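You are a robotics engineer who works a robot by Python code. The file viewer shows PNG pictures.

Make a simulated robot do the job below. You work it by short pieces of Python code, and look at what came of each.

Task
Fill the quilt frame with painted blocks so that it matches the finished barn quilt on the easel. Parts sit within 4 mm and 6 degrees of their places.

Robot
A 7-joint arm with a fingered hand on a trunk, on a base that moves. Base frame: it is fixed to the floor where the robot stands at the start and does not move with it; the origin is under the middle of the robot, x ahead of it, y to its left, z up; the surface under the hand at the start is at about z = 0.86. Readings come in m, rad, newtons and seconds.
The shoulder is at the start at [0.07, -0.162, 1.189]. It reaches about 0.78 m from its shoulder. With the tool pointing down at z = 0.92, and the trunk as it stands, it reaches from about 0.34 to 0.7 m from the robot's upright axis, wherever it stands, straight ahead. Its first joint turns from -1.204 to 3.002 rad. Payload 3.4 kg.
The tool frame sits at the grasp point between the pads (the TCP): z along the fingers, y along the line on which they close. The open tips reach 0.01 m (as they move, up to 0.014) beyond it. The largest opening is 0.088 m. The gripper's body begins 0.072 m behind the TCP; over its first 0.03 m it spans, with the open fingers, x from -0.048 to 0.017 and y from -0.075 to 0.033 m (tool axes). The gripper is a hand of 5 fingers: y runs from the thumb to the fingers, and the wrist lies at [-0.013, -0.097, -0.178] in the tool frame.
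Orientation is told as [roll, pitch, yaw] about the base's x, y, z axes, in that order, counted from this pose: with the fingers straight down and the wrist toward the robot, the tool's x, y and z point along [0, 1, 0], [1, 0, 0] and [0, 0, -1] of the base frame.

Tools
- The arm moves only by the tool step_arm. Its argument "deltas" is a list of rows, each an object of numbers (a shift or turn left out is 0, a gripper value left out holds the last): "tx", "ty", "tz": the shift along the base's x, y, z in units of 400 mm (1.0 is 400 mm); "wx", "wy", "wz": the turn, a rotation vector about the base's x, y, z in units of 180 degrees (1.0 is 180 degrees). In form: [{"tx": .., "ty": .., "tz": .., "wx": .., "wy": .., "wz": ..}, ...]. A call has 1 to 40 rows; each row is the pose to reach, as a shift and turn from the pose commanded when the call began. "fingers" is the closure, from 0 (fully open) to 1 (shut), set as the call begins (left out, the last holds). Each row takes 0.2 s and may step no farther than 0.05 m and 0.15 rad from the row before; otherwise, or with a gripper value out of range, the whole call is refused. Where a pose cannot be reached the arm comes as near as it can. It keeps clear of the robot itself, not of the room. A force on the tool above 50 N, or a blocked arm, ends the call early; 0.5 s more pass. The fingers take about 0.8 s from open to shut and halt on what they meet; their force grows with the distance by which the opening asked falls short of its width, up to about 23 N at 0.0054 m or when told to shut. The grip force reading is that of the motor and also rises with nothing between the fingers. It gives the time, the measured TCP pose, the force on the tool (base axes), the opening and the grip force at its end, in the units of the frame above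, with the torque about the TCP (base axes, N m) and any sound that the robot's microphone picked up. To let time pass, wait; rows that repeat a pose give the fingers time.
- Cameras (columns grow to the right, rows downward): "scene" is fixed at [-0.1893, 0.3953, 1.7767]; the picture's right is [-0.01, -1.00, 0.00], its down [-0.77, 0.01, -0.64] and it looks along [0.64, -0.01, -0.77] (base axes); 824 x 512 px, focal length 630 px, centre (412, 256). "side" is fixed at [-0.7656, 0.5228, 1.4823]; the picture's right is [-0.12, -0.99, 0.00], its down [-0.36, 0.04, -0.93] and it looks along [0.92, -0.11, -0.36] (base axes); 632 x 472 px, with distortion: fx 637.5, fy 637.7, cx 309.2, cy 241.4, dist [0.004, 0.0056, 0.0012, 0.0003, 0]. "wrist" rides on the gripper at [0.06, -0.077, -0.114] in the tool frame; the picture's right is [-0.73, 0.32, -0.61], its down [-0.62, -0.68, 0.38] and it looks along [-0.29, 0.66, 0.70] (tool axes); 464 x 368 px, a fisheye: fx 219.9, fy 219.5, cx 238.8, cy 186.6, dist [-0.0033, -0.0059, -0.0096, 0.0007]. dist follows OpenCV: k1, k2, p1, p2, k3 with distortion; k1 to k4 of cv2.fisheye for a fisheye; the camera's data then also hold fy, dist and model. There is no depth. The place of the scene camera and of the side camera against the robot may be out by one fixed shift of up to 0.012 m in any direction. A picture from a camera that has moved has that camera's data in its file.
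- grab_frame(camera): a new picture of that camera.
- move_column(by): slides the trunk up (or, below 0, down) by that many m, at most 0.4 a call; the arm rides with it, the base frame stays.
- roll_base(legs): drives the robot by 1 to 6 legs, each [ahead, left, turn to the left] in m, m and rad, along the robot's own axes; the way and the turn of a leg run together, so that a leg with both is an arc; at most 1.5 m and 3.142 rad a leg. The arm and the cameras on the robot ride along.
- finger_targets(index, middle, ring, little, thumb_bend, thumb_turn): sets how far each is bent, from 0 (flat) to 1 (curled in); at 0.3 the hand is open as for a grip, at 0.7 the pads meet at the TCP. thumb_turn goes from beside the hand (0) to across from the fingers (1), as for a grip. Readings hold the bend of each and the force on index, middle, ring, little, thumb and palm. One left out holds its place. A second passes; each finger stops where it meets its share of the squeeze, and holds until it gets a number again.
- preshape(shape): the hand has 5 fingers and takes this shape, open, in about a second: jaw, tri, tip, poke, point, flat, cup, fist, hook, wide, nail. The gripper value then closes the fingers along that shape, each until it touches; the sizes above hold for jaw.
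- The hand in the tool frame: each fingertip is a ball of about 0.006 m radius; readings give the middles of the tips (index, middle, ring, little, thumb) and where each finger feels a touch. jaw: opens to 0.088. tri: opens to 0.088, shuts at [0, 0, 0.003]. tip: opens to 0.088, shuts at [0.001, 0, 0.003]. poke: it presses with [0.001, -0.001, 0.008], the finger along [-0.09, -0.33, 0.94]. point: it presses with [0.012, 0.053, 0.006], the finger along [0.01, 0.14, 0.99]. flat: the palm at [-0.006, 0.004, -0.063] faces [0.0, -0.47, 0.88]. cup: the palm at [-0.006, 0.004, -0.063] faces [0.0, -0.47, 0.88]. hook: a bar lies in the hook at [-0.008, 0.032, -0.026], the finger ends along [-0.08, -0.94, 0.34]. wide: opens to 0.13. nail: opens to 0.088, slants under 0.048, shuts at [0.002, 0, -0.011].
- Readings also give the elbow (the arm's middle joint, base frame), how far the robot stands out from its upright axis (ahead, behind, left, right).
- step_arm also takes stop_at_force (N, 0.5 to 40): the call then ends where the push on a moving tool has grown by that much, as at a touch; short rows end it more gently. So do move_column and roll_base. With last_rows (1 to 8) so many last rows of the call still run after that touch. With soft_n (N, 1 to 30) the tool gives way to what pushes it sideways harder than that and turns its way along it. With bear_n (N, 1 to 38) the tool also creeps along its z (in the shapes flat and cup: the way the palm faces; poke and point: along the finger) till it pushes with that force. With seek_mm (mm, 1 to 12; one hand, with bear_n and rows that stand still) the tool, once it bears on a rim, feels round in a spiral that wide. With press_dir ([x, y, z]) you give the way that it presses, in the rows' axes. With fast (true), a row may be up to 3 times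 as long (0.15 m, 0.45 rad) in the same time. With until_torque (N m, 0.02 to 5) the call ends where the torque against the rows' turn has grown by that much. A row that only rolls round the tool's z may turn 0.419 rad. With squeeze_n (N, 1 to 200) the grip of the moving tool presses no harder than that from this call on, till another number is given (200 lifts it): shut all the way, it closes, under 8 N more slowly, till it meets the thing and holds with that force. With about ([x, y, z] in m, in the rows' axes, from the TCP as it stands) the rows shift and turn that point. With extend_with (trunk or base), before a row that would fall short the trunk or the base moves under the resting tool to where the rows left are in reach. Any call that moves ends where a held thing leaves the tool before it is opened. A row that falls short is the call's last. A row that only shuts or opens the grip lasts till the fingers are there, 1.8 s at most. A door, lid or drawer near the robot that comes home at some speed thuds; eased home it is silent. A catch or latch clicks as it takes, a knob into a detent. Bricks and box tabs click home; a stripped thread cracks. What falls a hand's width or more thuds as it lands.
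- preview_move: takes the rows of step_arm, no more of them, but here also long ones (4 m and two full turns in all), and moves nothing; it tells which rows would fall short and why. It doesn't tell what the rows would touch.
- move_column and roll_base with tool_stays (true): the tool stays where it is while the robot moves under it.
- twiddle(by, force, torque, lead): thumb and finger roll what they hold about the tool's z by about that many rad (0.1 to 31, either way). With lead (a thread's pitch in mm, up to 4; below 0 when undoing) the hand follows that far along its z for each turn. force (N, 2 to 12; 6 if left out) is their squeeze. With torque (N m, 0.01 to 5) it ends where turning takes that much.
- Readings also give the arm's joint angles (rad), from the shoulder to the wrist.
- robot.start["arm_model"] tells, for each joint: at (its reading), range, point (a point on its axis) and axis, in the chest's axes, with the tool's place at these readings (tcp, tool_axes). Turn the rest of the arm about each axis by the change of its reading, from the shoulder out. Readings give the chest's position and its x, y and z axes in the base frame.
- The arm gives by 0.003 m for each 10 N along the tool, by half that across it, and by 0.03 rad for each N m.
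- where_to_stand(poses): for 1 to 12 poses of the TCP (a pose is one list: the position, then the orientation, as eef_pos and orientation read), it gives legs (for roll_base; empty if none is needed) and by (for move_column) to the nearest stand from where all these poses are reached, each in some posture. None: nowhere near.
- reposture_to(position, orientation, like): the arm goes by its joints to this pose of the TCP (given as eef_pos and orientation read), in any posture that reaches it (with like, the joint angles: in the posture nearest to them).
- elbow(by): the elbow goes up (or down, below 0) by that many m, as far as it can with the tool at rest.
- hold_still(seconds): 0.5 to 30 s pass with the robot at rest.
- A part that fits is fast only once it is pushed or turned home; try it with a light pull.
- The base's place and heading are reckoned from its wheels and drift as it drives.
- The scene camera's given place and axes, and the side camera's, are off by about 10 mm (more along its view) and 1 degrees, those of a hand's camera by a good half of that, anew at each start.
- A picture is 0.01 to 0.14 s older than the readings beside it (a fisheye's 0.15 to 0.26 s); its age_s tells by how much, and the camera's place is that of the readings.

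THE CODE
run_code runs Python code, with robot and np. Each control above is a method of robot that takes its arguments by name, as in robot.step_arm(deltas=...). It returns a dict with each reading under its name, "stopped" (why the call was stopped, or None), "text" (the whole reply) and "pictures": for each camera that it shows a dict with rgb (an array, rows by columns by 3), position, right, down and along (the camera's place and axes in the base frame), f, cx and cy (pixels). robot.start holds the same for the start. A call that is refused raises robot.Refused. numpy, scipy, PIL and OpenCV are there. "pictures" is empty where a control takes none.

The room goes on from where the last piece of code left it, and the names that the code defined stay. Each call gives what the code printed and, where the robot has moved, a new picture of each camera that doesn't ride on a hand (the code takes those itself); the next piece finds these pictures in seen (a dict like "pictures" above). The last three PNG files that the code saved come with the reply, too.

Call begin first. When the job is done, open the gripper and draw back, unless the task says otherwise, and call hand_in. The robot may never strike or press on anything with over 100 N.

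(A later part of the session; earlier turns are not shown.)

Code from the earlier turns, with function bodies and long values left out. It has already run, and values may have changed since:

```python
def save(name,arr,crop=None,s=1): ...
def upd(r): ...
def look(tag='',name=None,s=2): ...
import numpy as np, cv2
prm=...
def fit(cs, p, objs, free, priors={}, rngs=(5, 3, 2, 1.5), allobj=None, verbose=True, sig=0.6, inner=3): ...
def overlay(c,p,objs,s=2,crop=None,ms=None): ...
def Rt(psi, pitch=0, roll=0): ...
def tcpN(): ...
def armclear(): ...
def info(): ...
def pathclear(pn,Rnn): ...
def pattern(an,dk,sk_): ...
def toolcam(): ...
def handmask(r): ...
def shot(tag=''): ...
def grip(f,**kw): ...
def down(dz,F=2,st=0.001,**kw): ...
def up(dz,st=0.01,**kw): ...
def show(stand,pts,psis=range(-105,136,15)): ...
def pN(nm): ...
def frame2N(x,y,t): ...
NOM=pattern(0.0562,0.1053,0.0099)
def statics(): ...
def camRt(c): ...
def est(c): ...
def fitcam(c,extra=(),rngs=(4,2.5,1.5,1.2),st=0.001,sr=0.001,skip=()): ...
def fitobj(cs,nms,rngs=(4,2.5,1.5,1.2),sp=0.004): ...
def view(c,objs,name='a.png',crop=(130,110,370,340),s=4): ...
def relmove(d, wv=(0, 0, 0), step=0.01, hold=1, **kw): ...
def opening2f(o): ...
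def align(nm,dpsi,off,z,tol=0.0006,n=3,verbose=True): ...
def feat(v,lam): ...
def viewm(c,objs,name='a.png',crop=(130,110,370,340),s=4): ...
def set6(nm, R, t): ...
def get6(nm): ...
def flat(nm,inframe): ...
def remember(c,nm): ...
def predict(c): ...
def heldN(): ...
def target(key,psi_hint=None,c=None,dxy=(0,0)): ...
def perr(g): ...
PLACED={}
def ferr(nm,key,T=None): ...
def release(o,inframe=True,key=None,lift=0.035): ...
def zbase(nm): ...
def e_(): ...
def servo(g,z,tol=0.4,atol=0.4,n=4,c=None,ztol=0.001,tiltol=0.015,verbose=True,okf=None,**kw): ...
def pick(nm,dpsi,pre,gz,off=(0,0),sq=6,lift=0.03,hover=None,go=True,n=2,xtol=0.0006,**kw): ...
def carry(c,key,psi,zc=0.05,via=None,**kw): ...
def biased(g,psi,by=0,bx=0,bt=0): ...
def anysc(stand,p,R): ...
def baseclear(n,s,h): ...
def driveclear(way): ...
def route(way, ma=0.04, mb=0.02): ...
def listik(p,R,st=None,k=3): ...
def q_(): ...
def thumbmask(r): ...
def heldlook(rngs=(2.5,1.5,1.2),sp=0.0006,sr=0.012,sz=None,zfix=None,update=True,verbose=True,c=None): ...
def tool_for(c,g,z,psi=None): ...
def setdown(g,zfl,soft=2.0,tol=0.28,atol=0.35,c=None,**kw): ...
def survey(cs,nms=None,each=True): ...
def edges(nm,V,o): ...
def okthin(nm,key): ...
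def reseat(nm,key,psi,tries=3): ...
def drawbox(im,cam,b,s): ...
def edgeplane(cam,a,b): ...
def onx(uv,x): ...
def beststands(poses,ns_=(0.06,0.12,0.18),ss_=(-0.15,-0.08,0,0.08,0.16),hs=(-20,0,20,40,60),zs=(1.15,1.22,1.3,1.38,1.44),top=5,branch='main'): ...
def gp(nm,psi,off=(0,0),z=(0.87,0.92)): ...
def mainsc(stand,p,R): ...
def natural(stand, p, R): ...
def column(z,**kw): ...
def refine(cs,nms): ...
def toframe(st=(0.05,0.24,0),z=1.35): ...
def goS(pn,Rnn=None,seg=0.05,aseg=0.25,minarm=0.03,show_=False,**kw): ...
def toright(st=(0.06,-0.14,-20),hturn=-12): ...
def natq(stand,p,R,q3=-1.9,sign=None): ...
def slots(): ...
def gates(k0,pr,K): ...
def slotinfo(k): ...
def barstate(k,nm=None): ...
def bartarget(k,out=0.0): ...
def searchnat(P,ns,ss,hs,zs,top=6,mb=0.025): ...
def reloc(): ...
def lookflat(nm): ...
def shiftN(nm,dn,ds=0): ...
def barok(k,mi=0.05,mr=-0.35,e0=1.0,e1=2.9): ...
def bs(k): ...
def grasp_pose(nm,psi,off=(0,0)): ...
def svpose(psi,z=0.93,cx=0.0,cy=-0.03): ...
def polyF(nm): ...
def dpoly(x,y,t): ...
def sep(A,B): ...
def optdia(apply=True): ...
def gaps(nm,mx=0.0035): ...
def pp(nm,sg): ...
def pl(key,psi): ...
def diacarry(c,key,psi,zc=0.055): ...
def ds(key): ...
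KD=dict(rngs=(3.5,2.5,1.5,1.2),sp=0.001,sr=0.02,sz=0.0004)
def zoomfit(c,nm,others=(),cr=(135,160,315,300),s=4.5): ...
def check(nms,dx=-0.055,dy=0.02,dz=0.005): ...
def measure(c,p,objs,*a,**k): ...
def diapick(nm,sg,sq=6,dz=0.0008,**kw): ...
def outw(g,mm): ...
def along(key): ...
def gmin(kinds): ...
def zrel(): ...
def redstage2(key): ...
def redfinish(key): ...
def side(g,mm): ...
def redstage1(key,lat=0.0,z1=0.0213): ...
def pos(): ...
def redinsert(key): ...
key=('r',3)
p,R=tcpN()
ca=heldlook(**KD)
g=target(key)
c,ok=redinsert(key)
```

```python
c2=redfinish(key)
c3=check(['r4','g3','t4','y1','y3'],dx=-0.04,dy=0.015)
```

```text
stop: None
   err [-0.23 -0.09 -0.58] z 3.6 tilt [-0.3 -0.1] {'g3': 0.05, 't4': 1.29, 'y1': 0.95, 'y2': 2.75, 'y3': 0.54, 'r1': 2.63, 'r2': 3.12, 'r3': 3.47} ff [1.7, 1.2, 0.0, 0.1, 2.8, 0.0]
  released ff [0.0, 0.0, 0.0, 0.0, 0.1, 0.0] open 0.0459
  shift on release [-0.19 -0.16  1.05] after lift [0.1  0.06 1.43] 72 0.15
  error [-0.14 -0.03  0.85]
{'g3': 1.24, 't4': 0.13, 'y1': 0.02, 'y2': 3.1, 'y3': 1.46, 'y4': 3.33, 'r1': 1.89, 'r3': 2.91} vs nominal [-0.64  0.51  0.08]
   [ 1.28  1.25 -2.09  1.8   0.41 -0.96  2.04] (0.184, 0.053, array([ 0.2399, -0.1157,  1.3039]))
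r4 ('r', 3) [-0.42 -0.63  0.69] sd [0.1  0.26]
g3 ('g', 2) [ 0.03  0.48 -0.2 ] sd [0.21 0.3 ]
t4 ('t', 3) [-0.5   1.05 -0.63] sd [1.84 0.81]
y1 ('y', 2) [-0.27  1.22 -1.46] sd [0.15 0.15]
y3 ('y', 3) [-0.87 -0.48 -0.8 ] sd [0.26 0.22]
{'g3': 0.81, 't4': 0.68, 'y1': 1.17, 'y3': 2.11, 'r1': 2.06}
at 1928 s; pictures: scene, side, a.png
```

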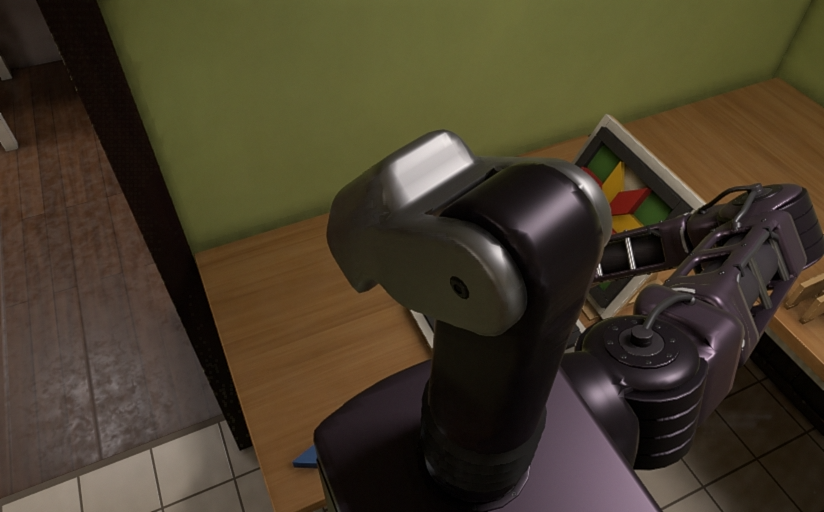

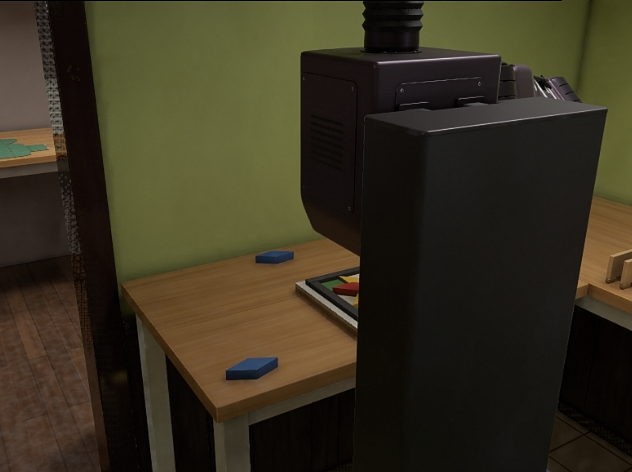

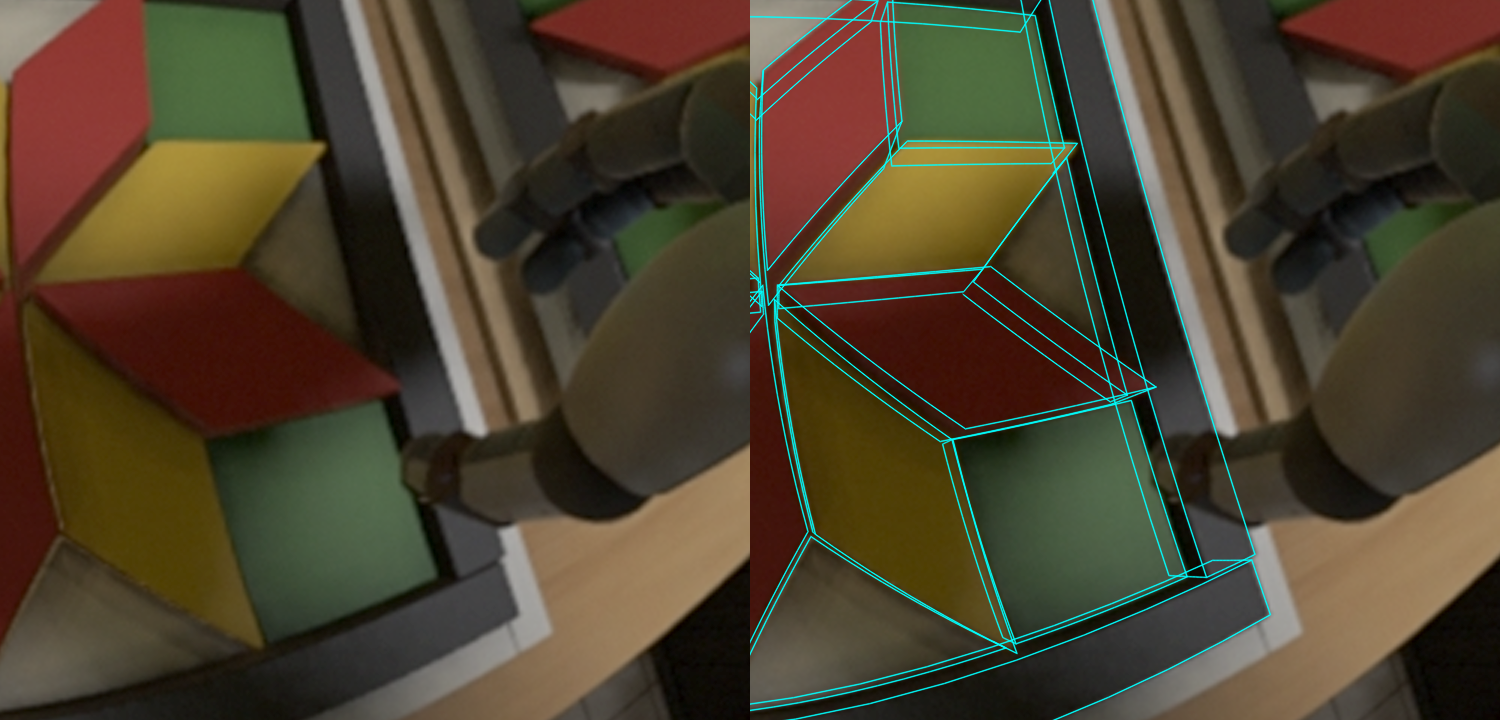

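```python
FV=[]
goS((0.50,-0.02,0.97),Rt(-45))
for psi_,z_,cx_,cy_ in((-45,0.97,0.0,-0.05),(-45,0.95,0.03,-0.07),(-70,0.96,0.0,-0.06),(-15,0.96,0.0,-0.06),(0,0.97,0.02,-0.08),(0,0.95,0.07,-0.10),(0,0.95,0.06,-0.01),(15,0.97,0.02,-0.07)):
    p,R=svpose(psi_,z_,cx_,cy_);goS(p,R);FV.append(look('final'));o=fitcam(FV[-1]);print(psi_,o['n'],round(o['med'],2))
keepP=dict(prm)
for it in range(3):
    import io,contextlib
    with contextlib.redirect_stdout(io.StringIO()): survey(FV,each=False)
for nm in PLACED:
    e=ferr(nm,PLACED[nm],NOM);print(nm,PLACED[nm],np.round(e,2),'dist %.2f'%np.hypot(*e[:2]))
save('a.png',np.hstack([overlay(FV[0],prm,[],2.5,(20,60,340,368)),overlay(FV[4],prm,[],2.5,(20,60,340,368))]))
save('b.png',np.hstack([overlay(FV[0],prm,['Fo']+list(PLACED),2.5,(20,60,340,368)),overlay(FV[4],prm,['Fo']+list(PLACED),2.5,(20,60,340,368))]))
```

```text
[ 1.4   1.16 -2.11  1.92  0.5  -1.15  2.05] (0.224, 0.116, array([ 0.2688, -0.1038,  1.3056]))
   [ 1.4   1.22 -2.11  1.88  0.5  -1.08  1.99] (0.216, 0.091, array([ 0.252 , -0.1125,  1.3082]))
-45 1222 0.17
   [ 1.37  1.11 -2.13  1.88  0.48 -1.14  2.1 ] (0.219, 0.115, array([ 0.2829, -0.0961,  1.2974]))
-45 1268 0.17
   [ 1.34  1.1  -2.07  1.93  0.65 -1.41  2.4 ] (0.224, 0.103, array([ 0.2844, -0.0946,  1.2942]))
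-70 1065 0.13
   [ 1.43  1.25 -2.17  1.74  0.43 -0.6   1.56] (0.172, 0.094, array([ 0.2447, -0.1159,  1.3136]))
-15 1306 0.17
   [ 1.47  1.28 -2.19  1.77  0.52 -0.45  1.26] (0.171, 0.118, array([ 0.2351, -0.1214,  1.3178]))
0 1318 0.2
   [ 1.31  1.24 -2.08  1.9   0.3  -0.61  1.48] (0.21, 0.155, array([ 0.2428, -0.1159,  1.2997]))
0 1168 0.26
   [ 1.4   1.02 -2.13  1.53  0.64 -0.45  1.27] (0.195, 0.145, array([ 0.3067, -0.0814,  1.2994]))
0 988 0.16
   [ 1.62  1.2  -2.37  1.63  0.99 -0.2   0.67] (0.151, 0.127, array([ 0.259 , -0.1125,  1.3273]))
15 1262 0.2
g1 ('g', 0) [ 0.95  0.94 -0.01] dist 1.34
t1 ('t', 1) [0.51 0.74 0.34] dist 0.89
t2 ('t', 0) [ 1.41  0.42 -0.34] dist 1.47
g2 ('g', 3) [ 1.32 -0.32  0.17] dist 1.36
g3 ('g', 2) [-0.63 -0.76  0.16] dist 0.99
g4 ('g', 1) [-1.13  0.32 -0.02] dist 1.17
t3 ('t', 2) [-0.48  0.59  0.23] dist 0.76
t4 ('t', 3) [-0.31 -0.39 -0.19] dist 0.50
k1 ('k', 0) [ 1.29  0.8  -0.12] dist 1.51
k2 ('k', 1) [-0.07  1.28 -0.12] dist 1.28
k3 ('k', 2) [-1.52  1.42 -0.11] dist 2.08
k4 ('k', 3) [-1.36 -0.95 -0.01] dist 1.66
y1 ('y', 2) [-0.74  0.19 -0.93] dist 0.77
y2 ('y', 1) [ 0.35 -0.14  0.32] dist 0.38
y3 ('y', 3) [-0.05 -1.2  -0.41] dist 1.20
y4 ('y', 0) [ 0.71  1.21 -0.46] dist 1.41
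r1 ('r', 1) [-0.01  0.93  0.1 ] dist 0.93
r2 ('r', 0) [ 0.68  0.88 -0.04] dist 1.12
r3 ('r', 2) [0.48 0.82 0.17] dist 0.95
r4 ('r', 3) [-1.1  -0.51 -0.11] dist 1.21
at 1951 s; pictures: scene, side, a.png, b.png
```

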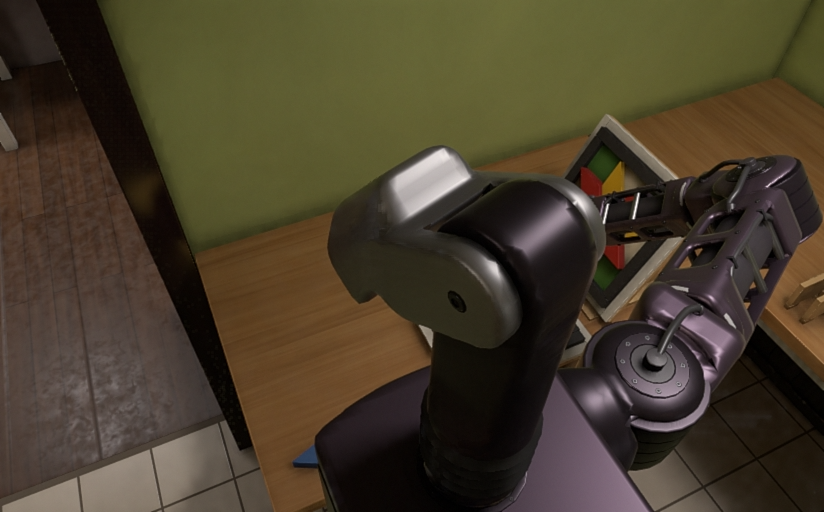

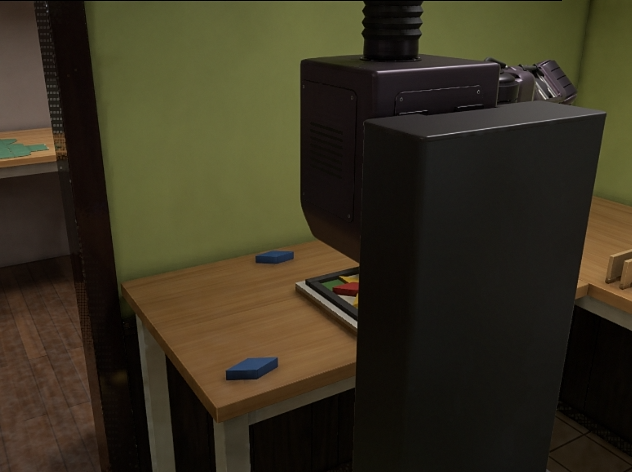

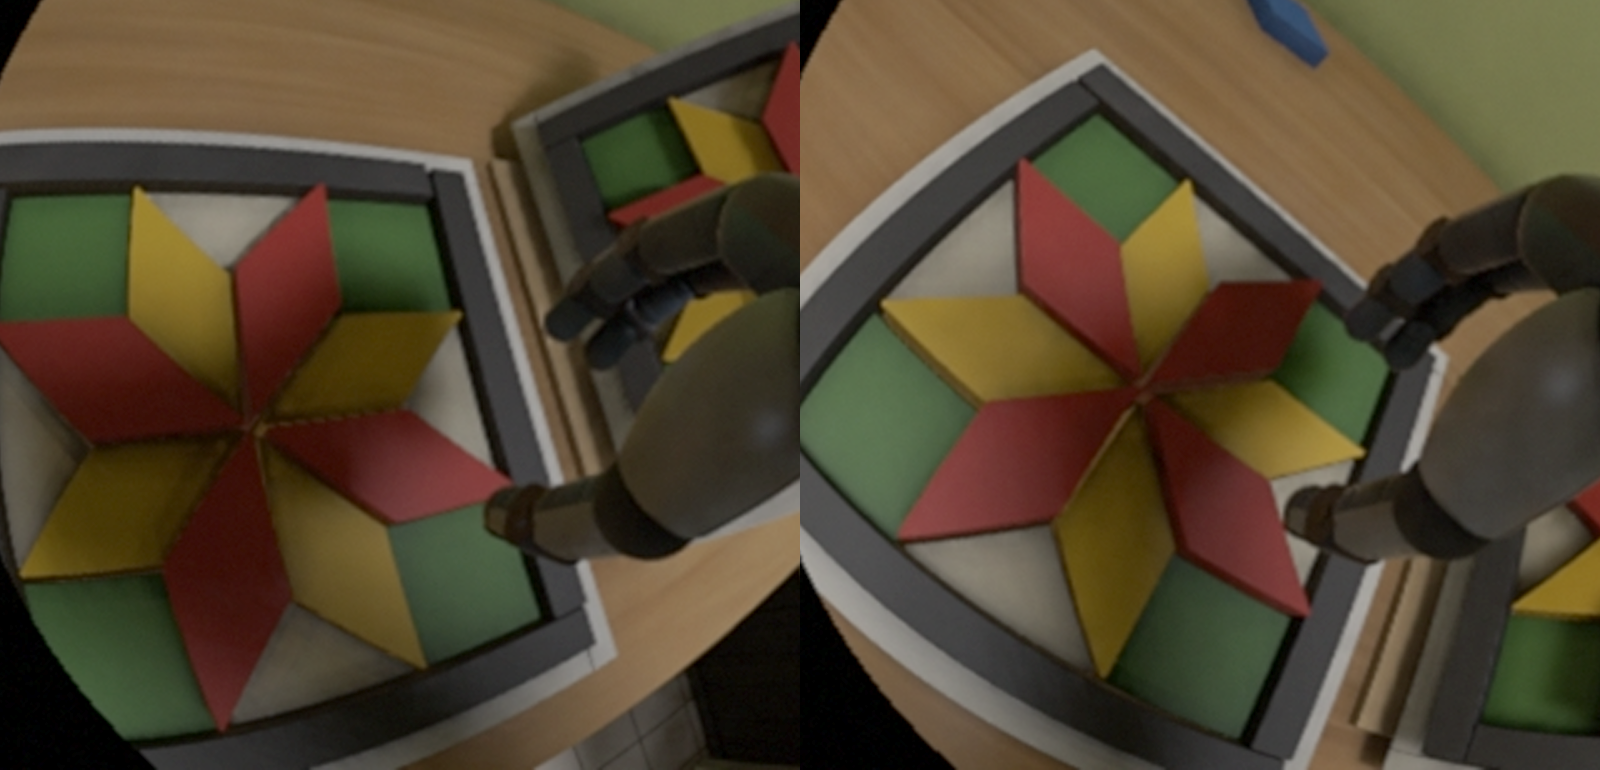

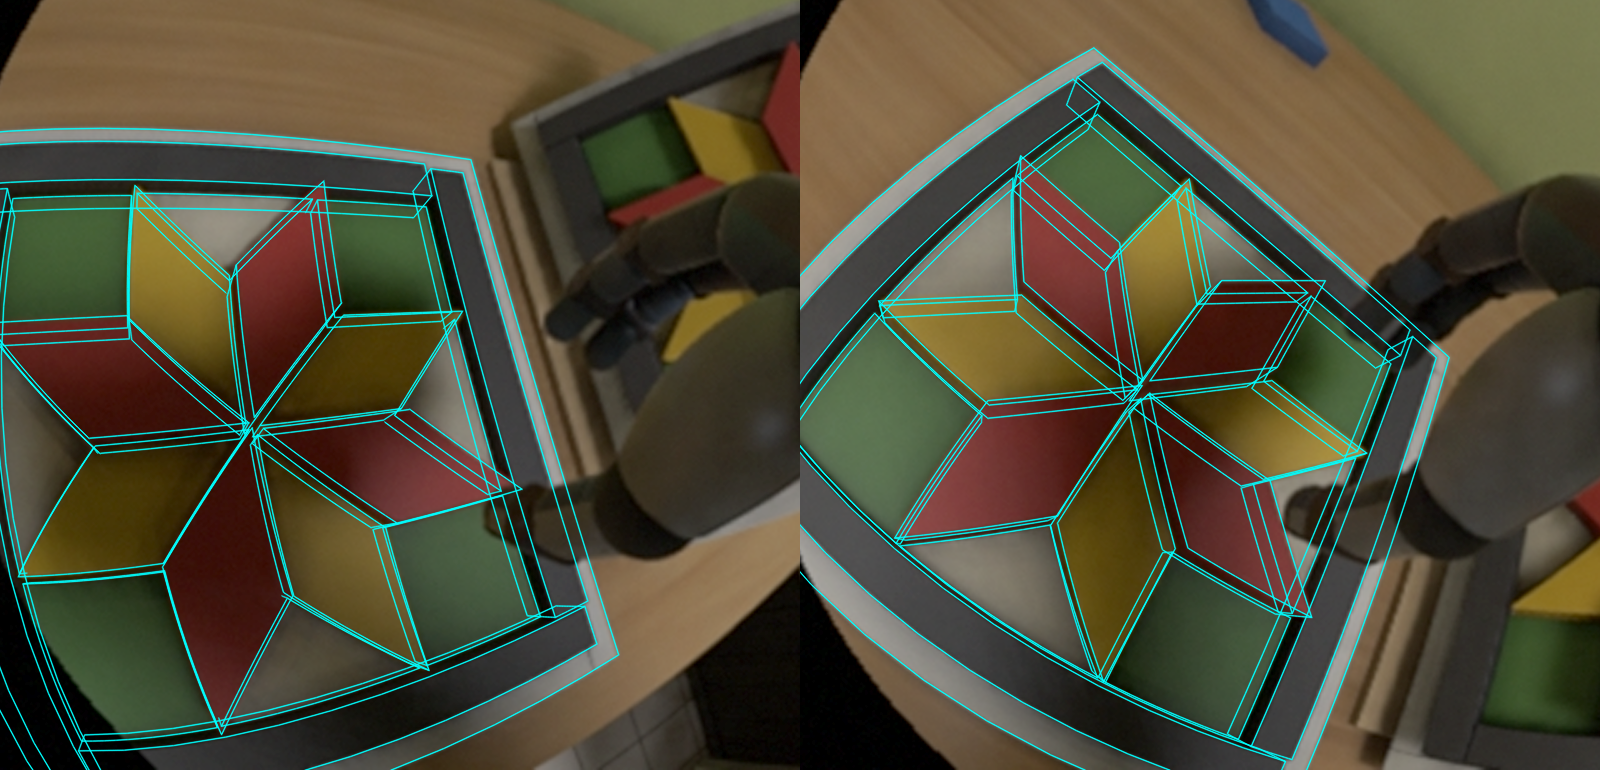

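```python
keep=dict(prm)
for nm in PLACED:
    for a in('rx','ry'): prm[nm+'.'+a]=0.0
    prm[nm+'.z']=prm['zf']
    ks=[nm+'.'+a for a in('x','y','z','t','rx','ry')];pri={k:(prm[k],0.003 if i<3 else 0.05) for i,k in enumerate(ks)}
    o=fit(FV,prm,[nm],ks,pri,rngs=(2.5,1.5,1.2),verbose=False)
    print(nm,'dz %.1f'%((prm[nm+'.z']-prm['zf'])*1e3),'sd %.1f'%(o['sd'][nm+'.z']*1e3),'tilt',np.round(np.degrees([prm[nm+'.rx'],prm[nm+'.ry']]),1),'n',o['n'],round(o['med'],2))
    for k in ks:
        if k in keep: prm[k]=keep[k]
        else: prm.pop(k)
goS((0.52,0.12,1.03),Rt(-10))
grip(0.0)
route([(0.03,0.333,0),(0.03,0.85,0)])
info()
```

```text
g1 dz 0.9 sd 0.5 tilt [-0.   0.1] n 284 0.07
t1 dz 0.4 sd 0.3 tilt [0.2 0.3] n 400 0.08
t2 dz 0.6 sd 0.8 tilt [-0.   0.2] n 166 0.06
g2 dz 0.4 sd 0.6 tilt [0.6 0.8] n 165 0.06
g3 dz 0.3 sd 0.3 tilt [0.1 0.5] n 275 0.09
g4 dz 0.3 sd 0.2 tilt [-0.2 -0.7] n 377 0.2
t3 dz -0.4 sd 0.2 tilt [-1.2 -2.6] n 360 0.14
t4 dz 0.5 sd 0.7 tilt [-1.4  0.3] n 141 0.07
k1 dz -0.5 sd 0.2 tilt [0.6 0.1] n 901 0.09
k2 dz -0.5 sd 0.2 tilt [-0.8 -0.1] n 694 0.09
k3 dz 0.4 sd 0.2 tilt [3.1 0.4] n 528 0.09
k4 dz -0.3 sd 0.2 tilt [-0.3  0.3] n 631 0.08
y1 dz 0.2 sd 0.2 tilt [ 0.6 -1.1] n 347 0.15
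y2 dz -0.0 sd 0.1 tilt [0.1 0.1] n 466 0.15
y3 dz -0.2 sd 0.3 tilt [-0.7  0.7] n 287 0.17
y4 dz 0.2 sd 0.3 tilt [-0.1 -0.8] n 358 0.1
r1 dz -0.2 sd 0.2 tilt [-0.8 -0.4] n 487 0.09
r2 dz -0.5 sd 0.2 tilt [-0.3 -1.1] n 415 0.16
r3 dz 0.2 sd 0.1 tilt [-0.1  0. ] n 557 0.13
r4 dz 0.5 sd 0.3 tilt [-0.   0.3] n 452 0.15
   [ 1.4   1.06 -1.88  2.14  0.54 -1.16  1.59] (0.236, 0.273, array([ 0.3002, -0.086 ,  1.3048]))
route clearance 0.235 0.055 tcp z 1.031
t 1964.4 tcpN [0.4927 0.6346 1.0318] rpy [ -0.1   0.2 -10.1] F [0.4, 0.6, 1.1] open 0.0818 ff [0.0, 0.0, 0.0, 0.0, 0.0, 0.0] q [1.398, 1.061, -1.885, 2.147, 0.545, -1.164, 1.587] clear (0.457, 0.359, array([0.2717, 0.4297, 1.3055])) base [ 0.031  0.848 -0.394  1.345]
at 1964 s; pictures: scene, side
```

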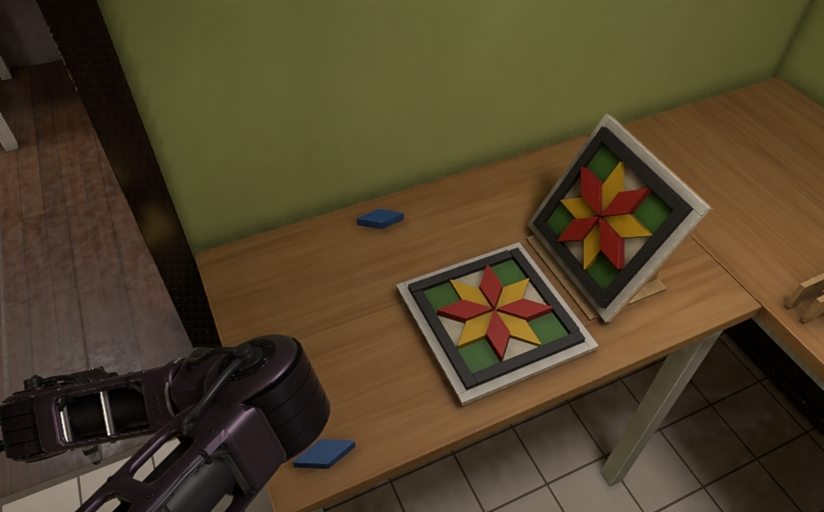

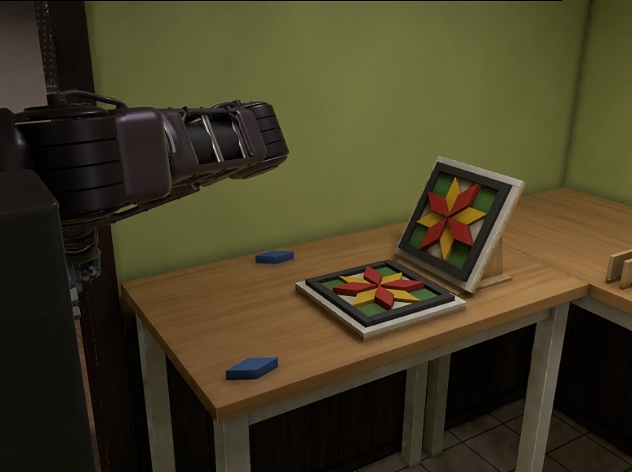

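```python
im=seen['scene']['rgb'];im0=robot.start['pictures']['scene']['rgb']
def rect(src,n=600):
    H=cv2.getPerspectiveTransform(np.float32(src),np.float32([[20,20],[n-20,20],[n-20,n-20],[20,n-20]]));return cv2.warpPerspective(np.ascontiguousarray(im),H,(n,n),flags=cv2.INTER_CUBIC)
E=rect([[606,114],[710,208],[603,317],[527,224]]);F_=rect([[396,283],[521,243],[597,344],[461,399]])
save('a.png',np.clip(np.hstack([E,F_])*1.4,0,255))
save('b.png',np.vstack([im0,im]))
sd=seen['side']['rgb'];save('c.png',(255*(sd/255.)**0.7),(280,145,540,345),5)
```

```text
at 1964 s; pictures: a.png, b.png, c.png
```

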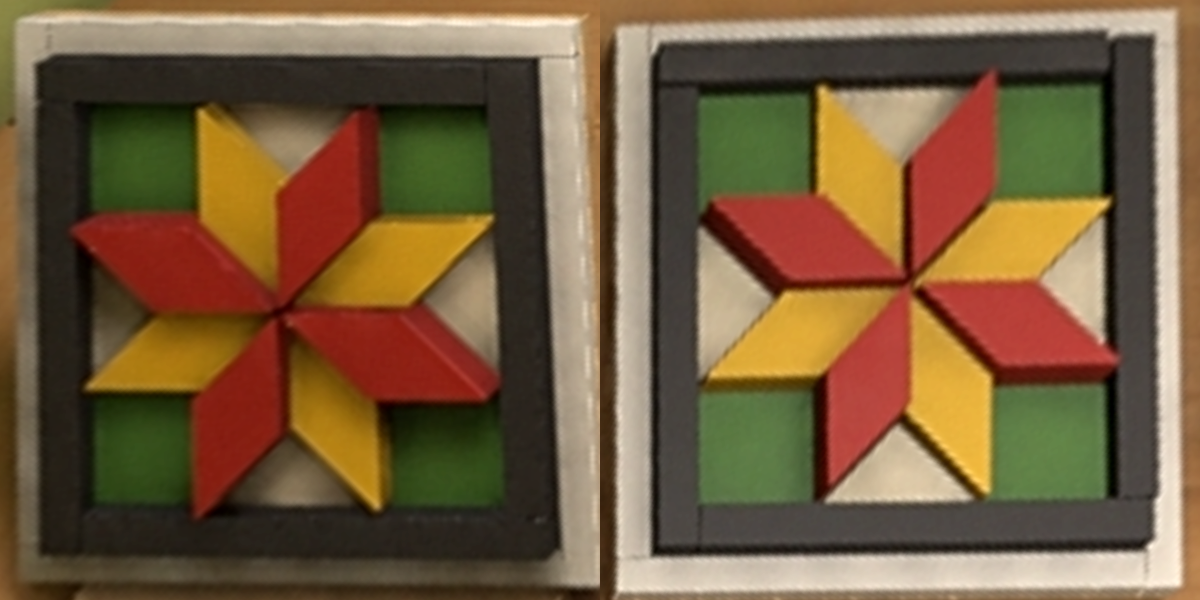

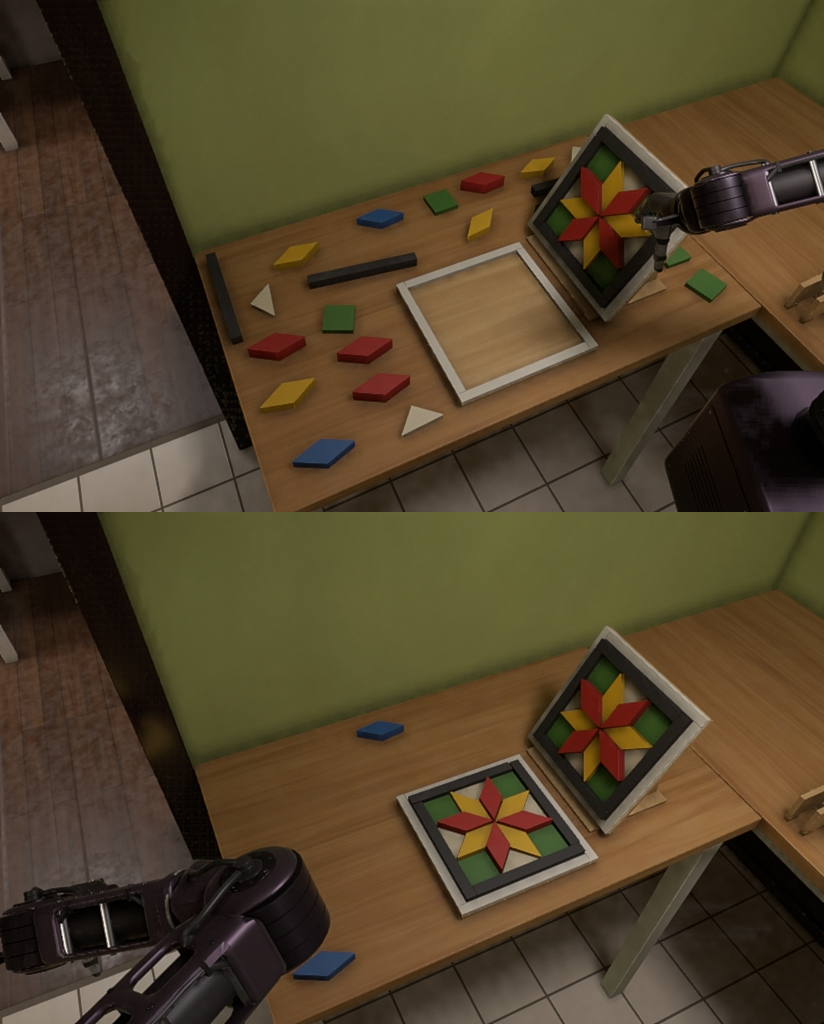

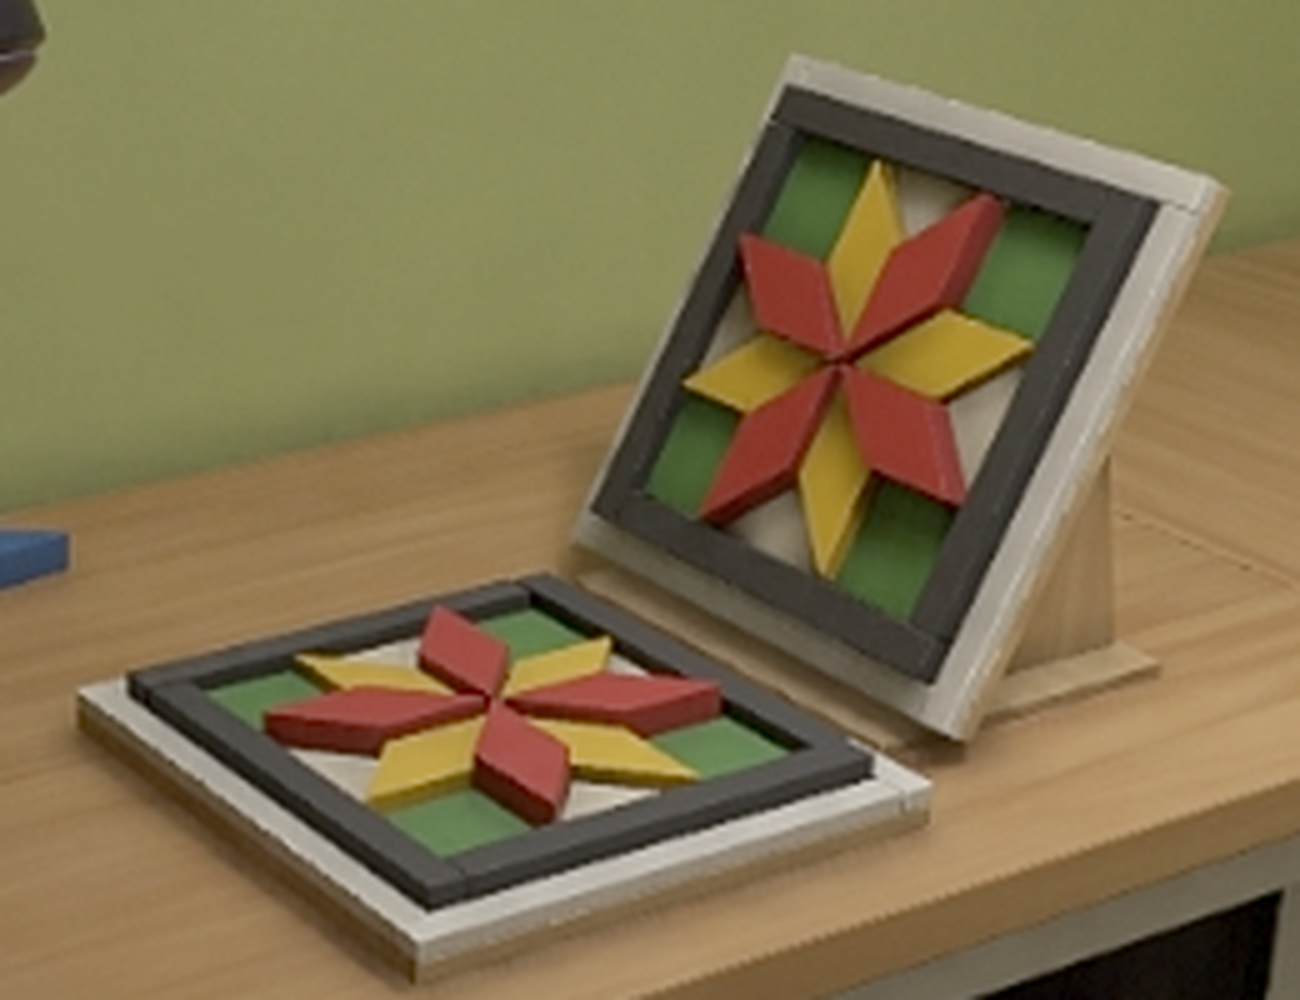

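Request:
hand_in()

```text
Handed in.
```

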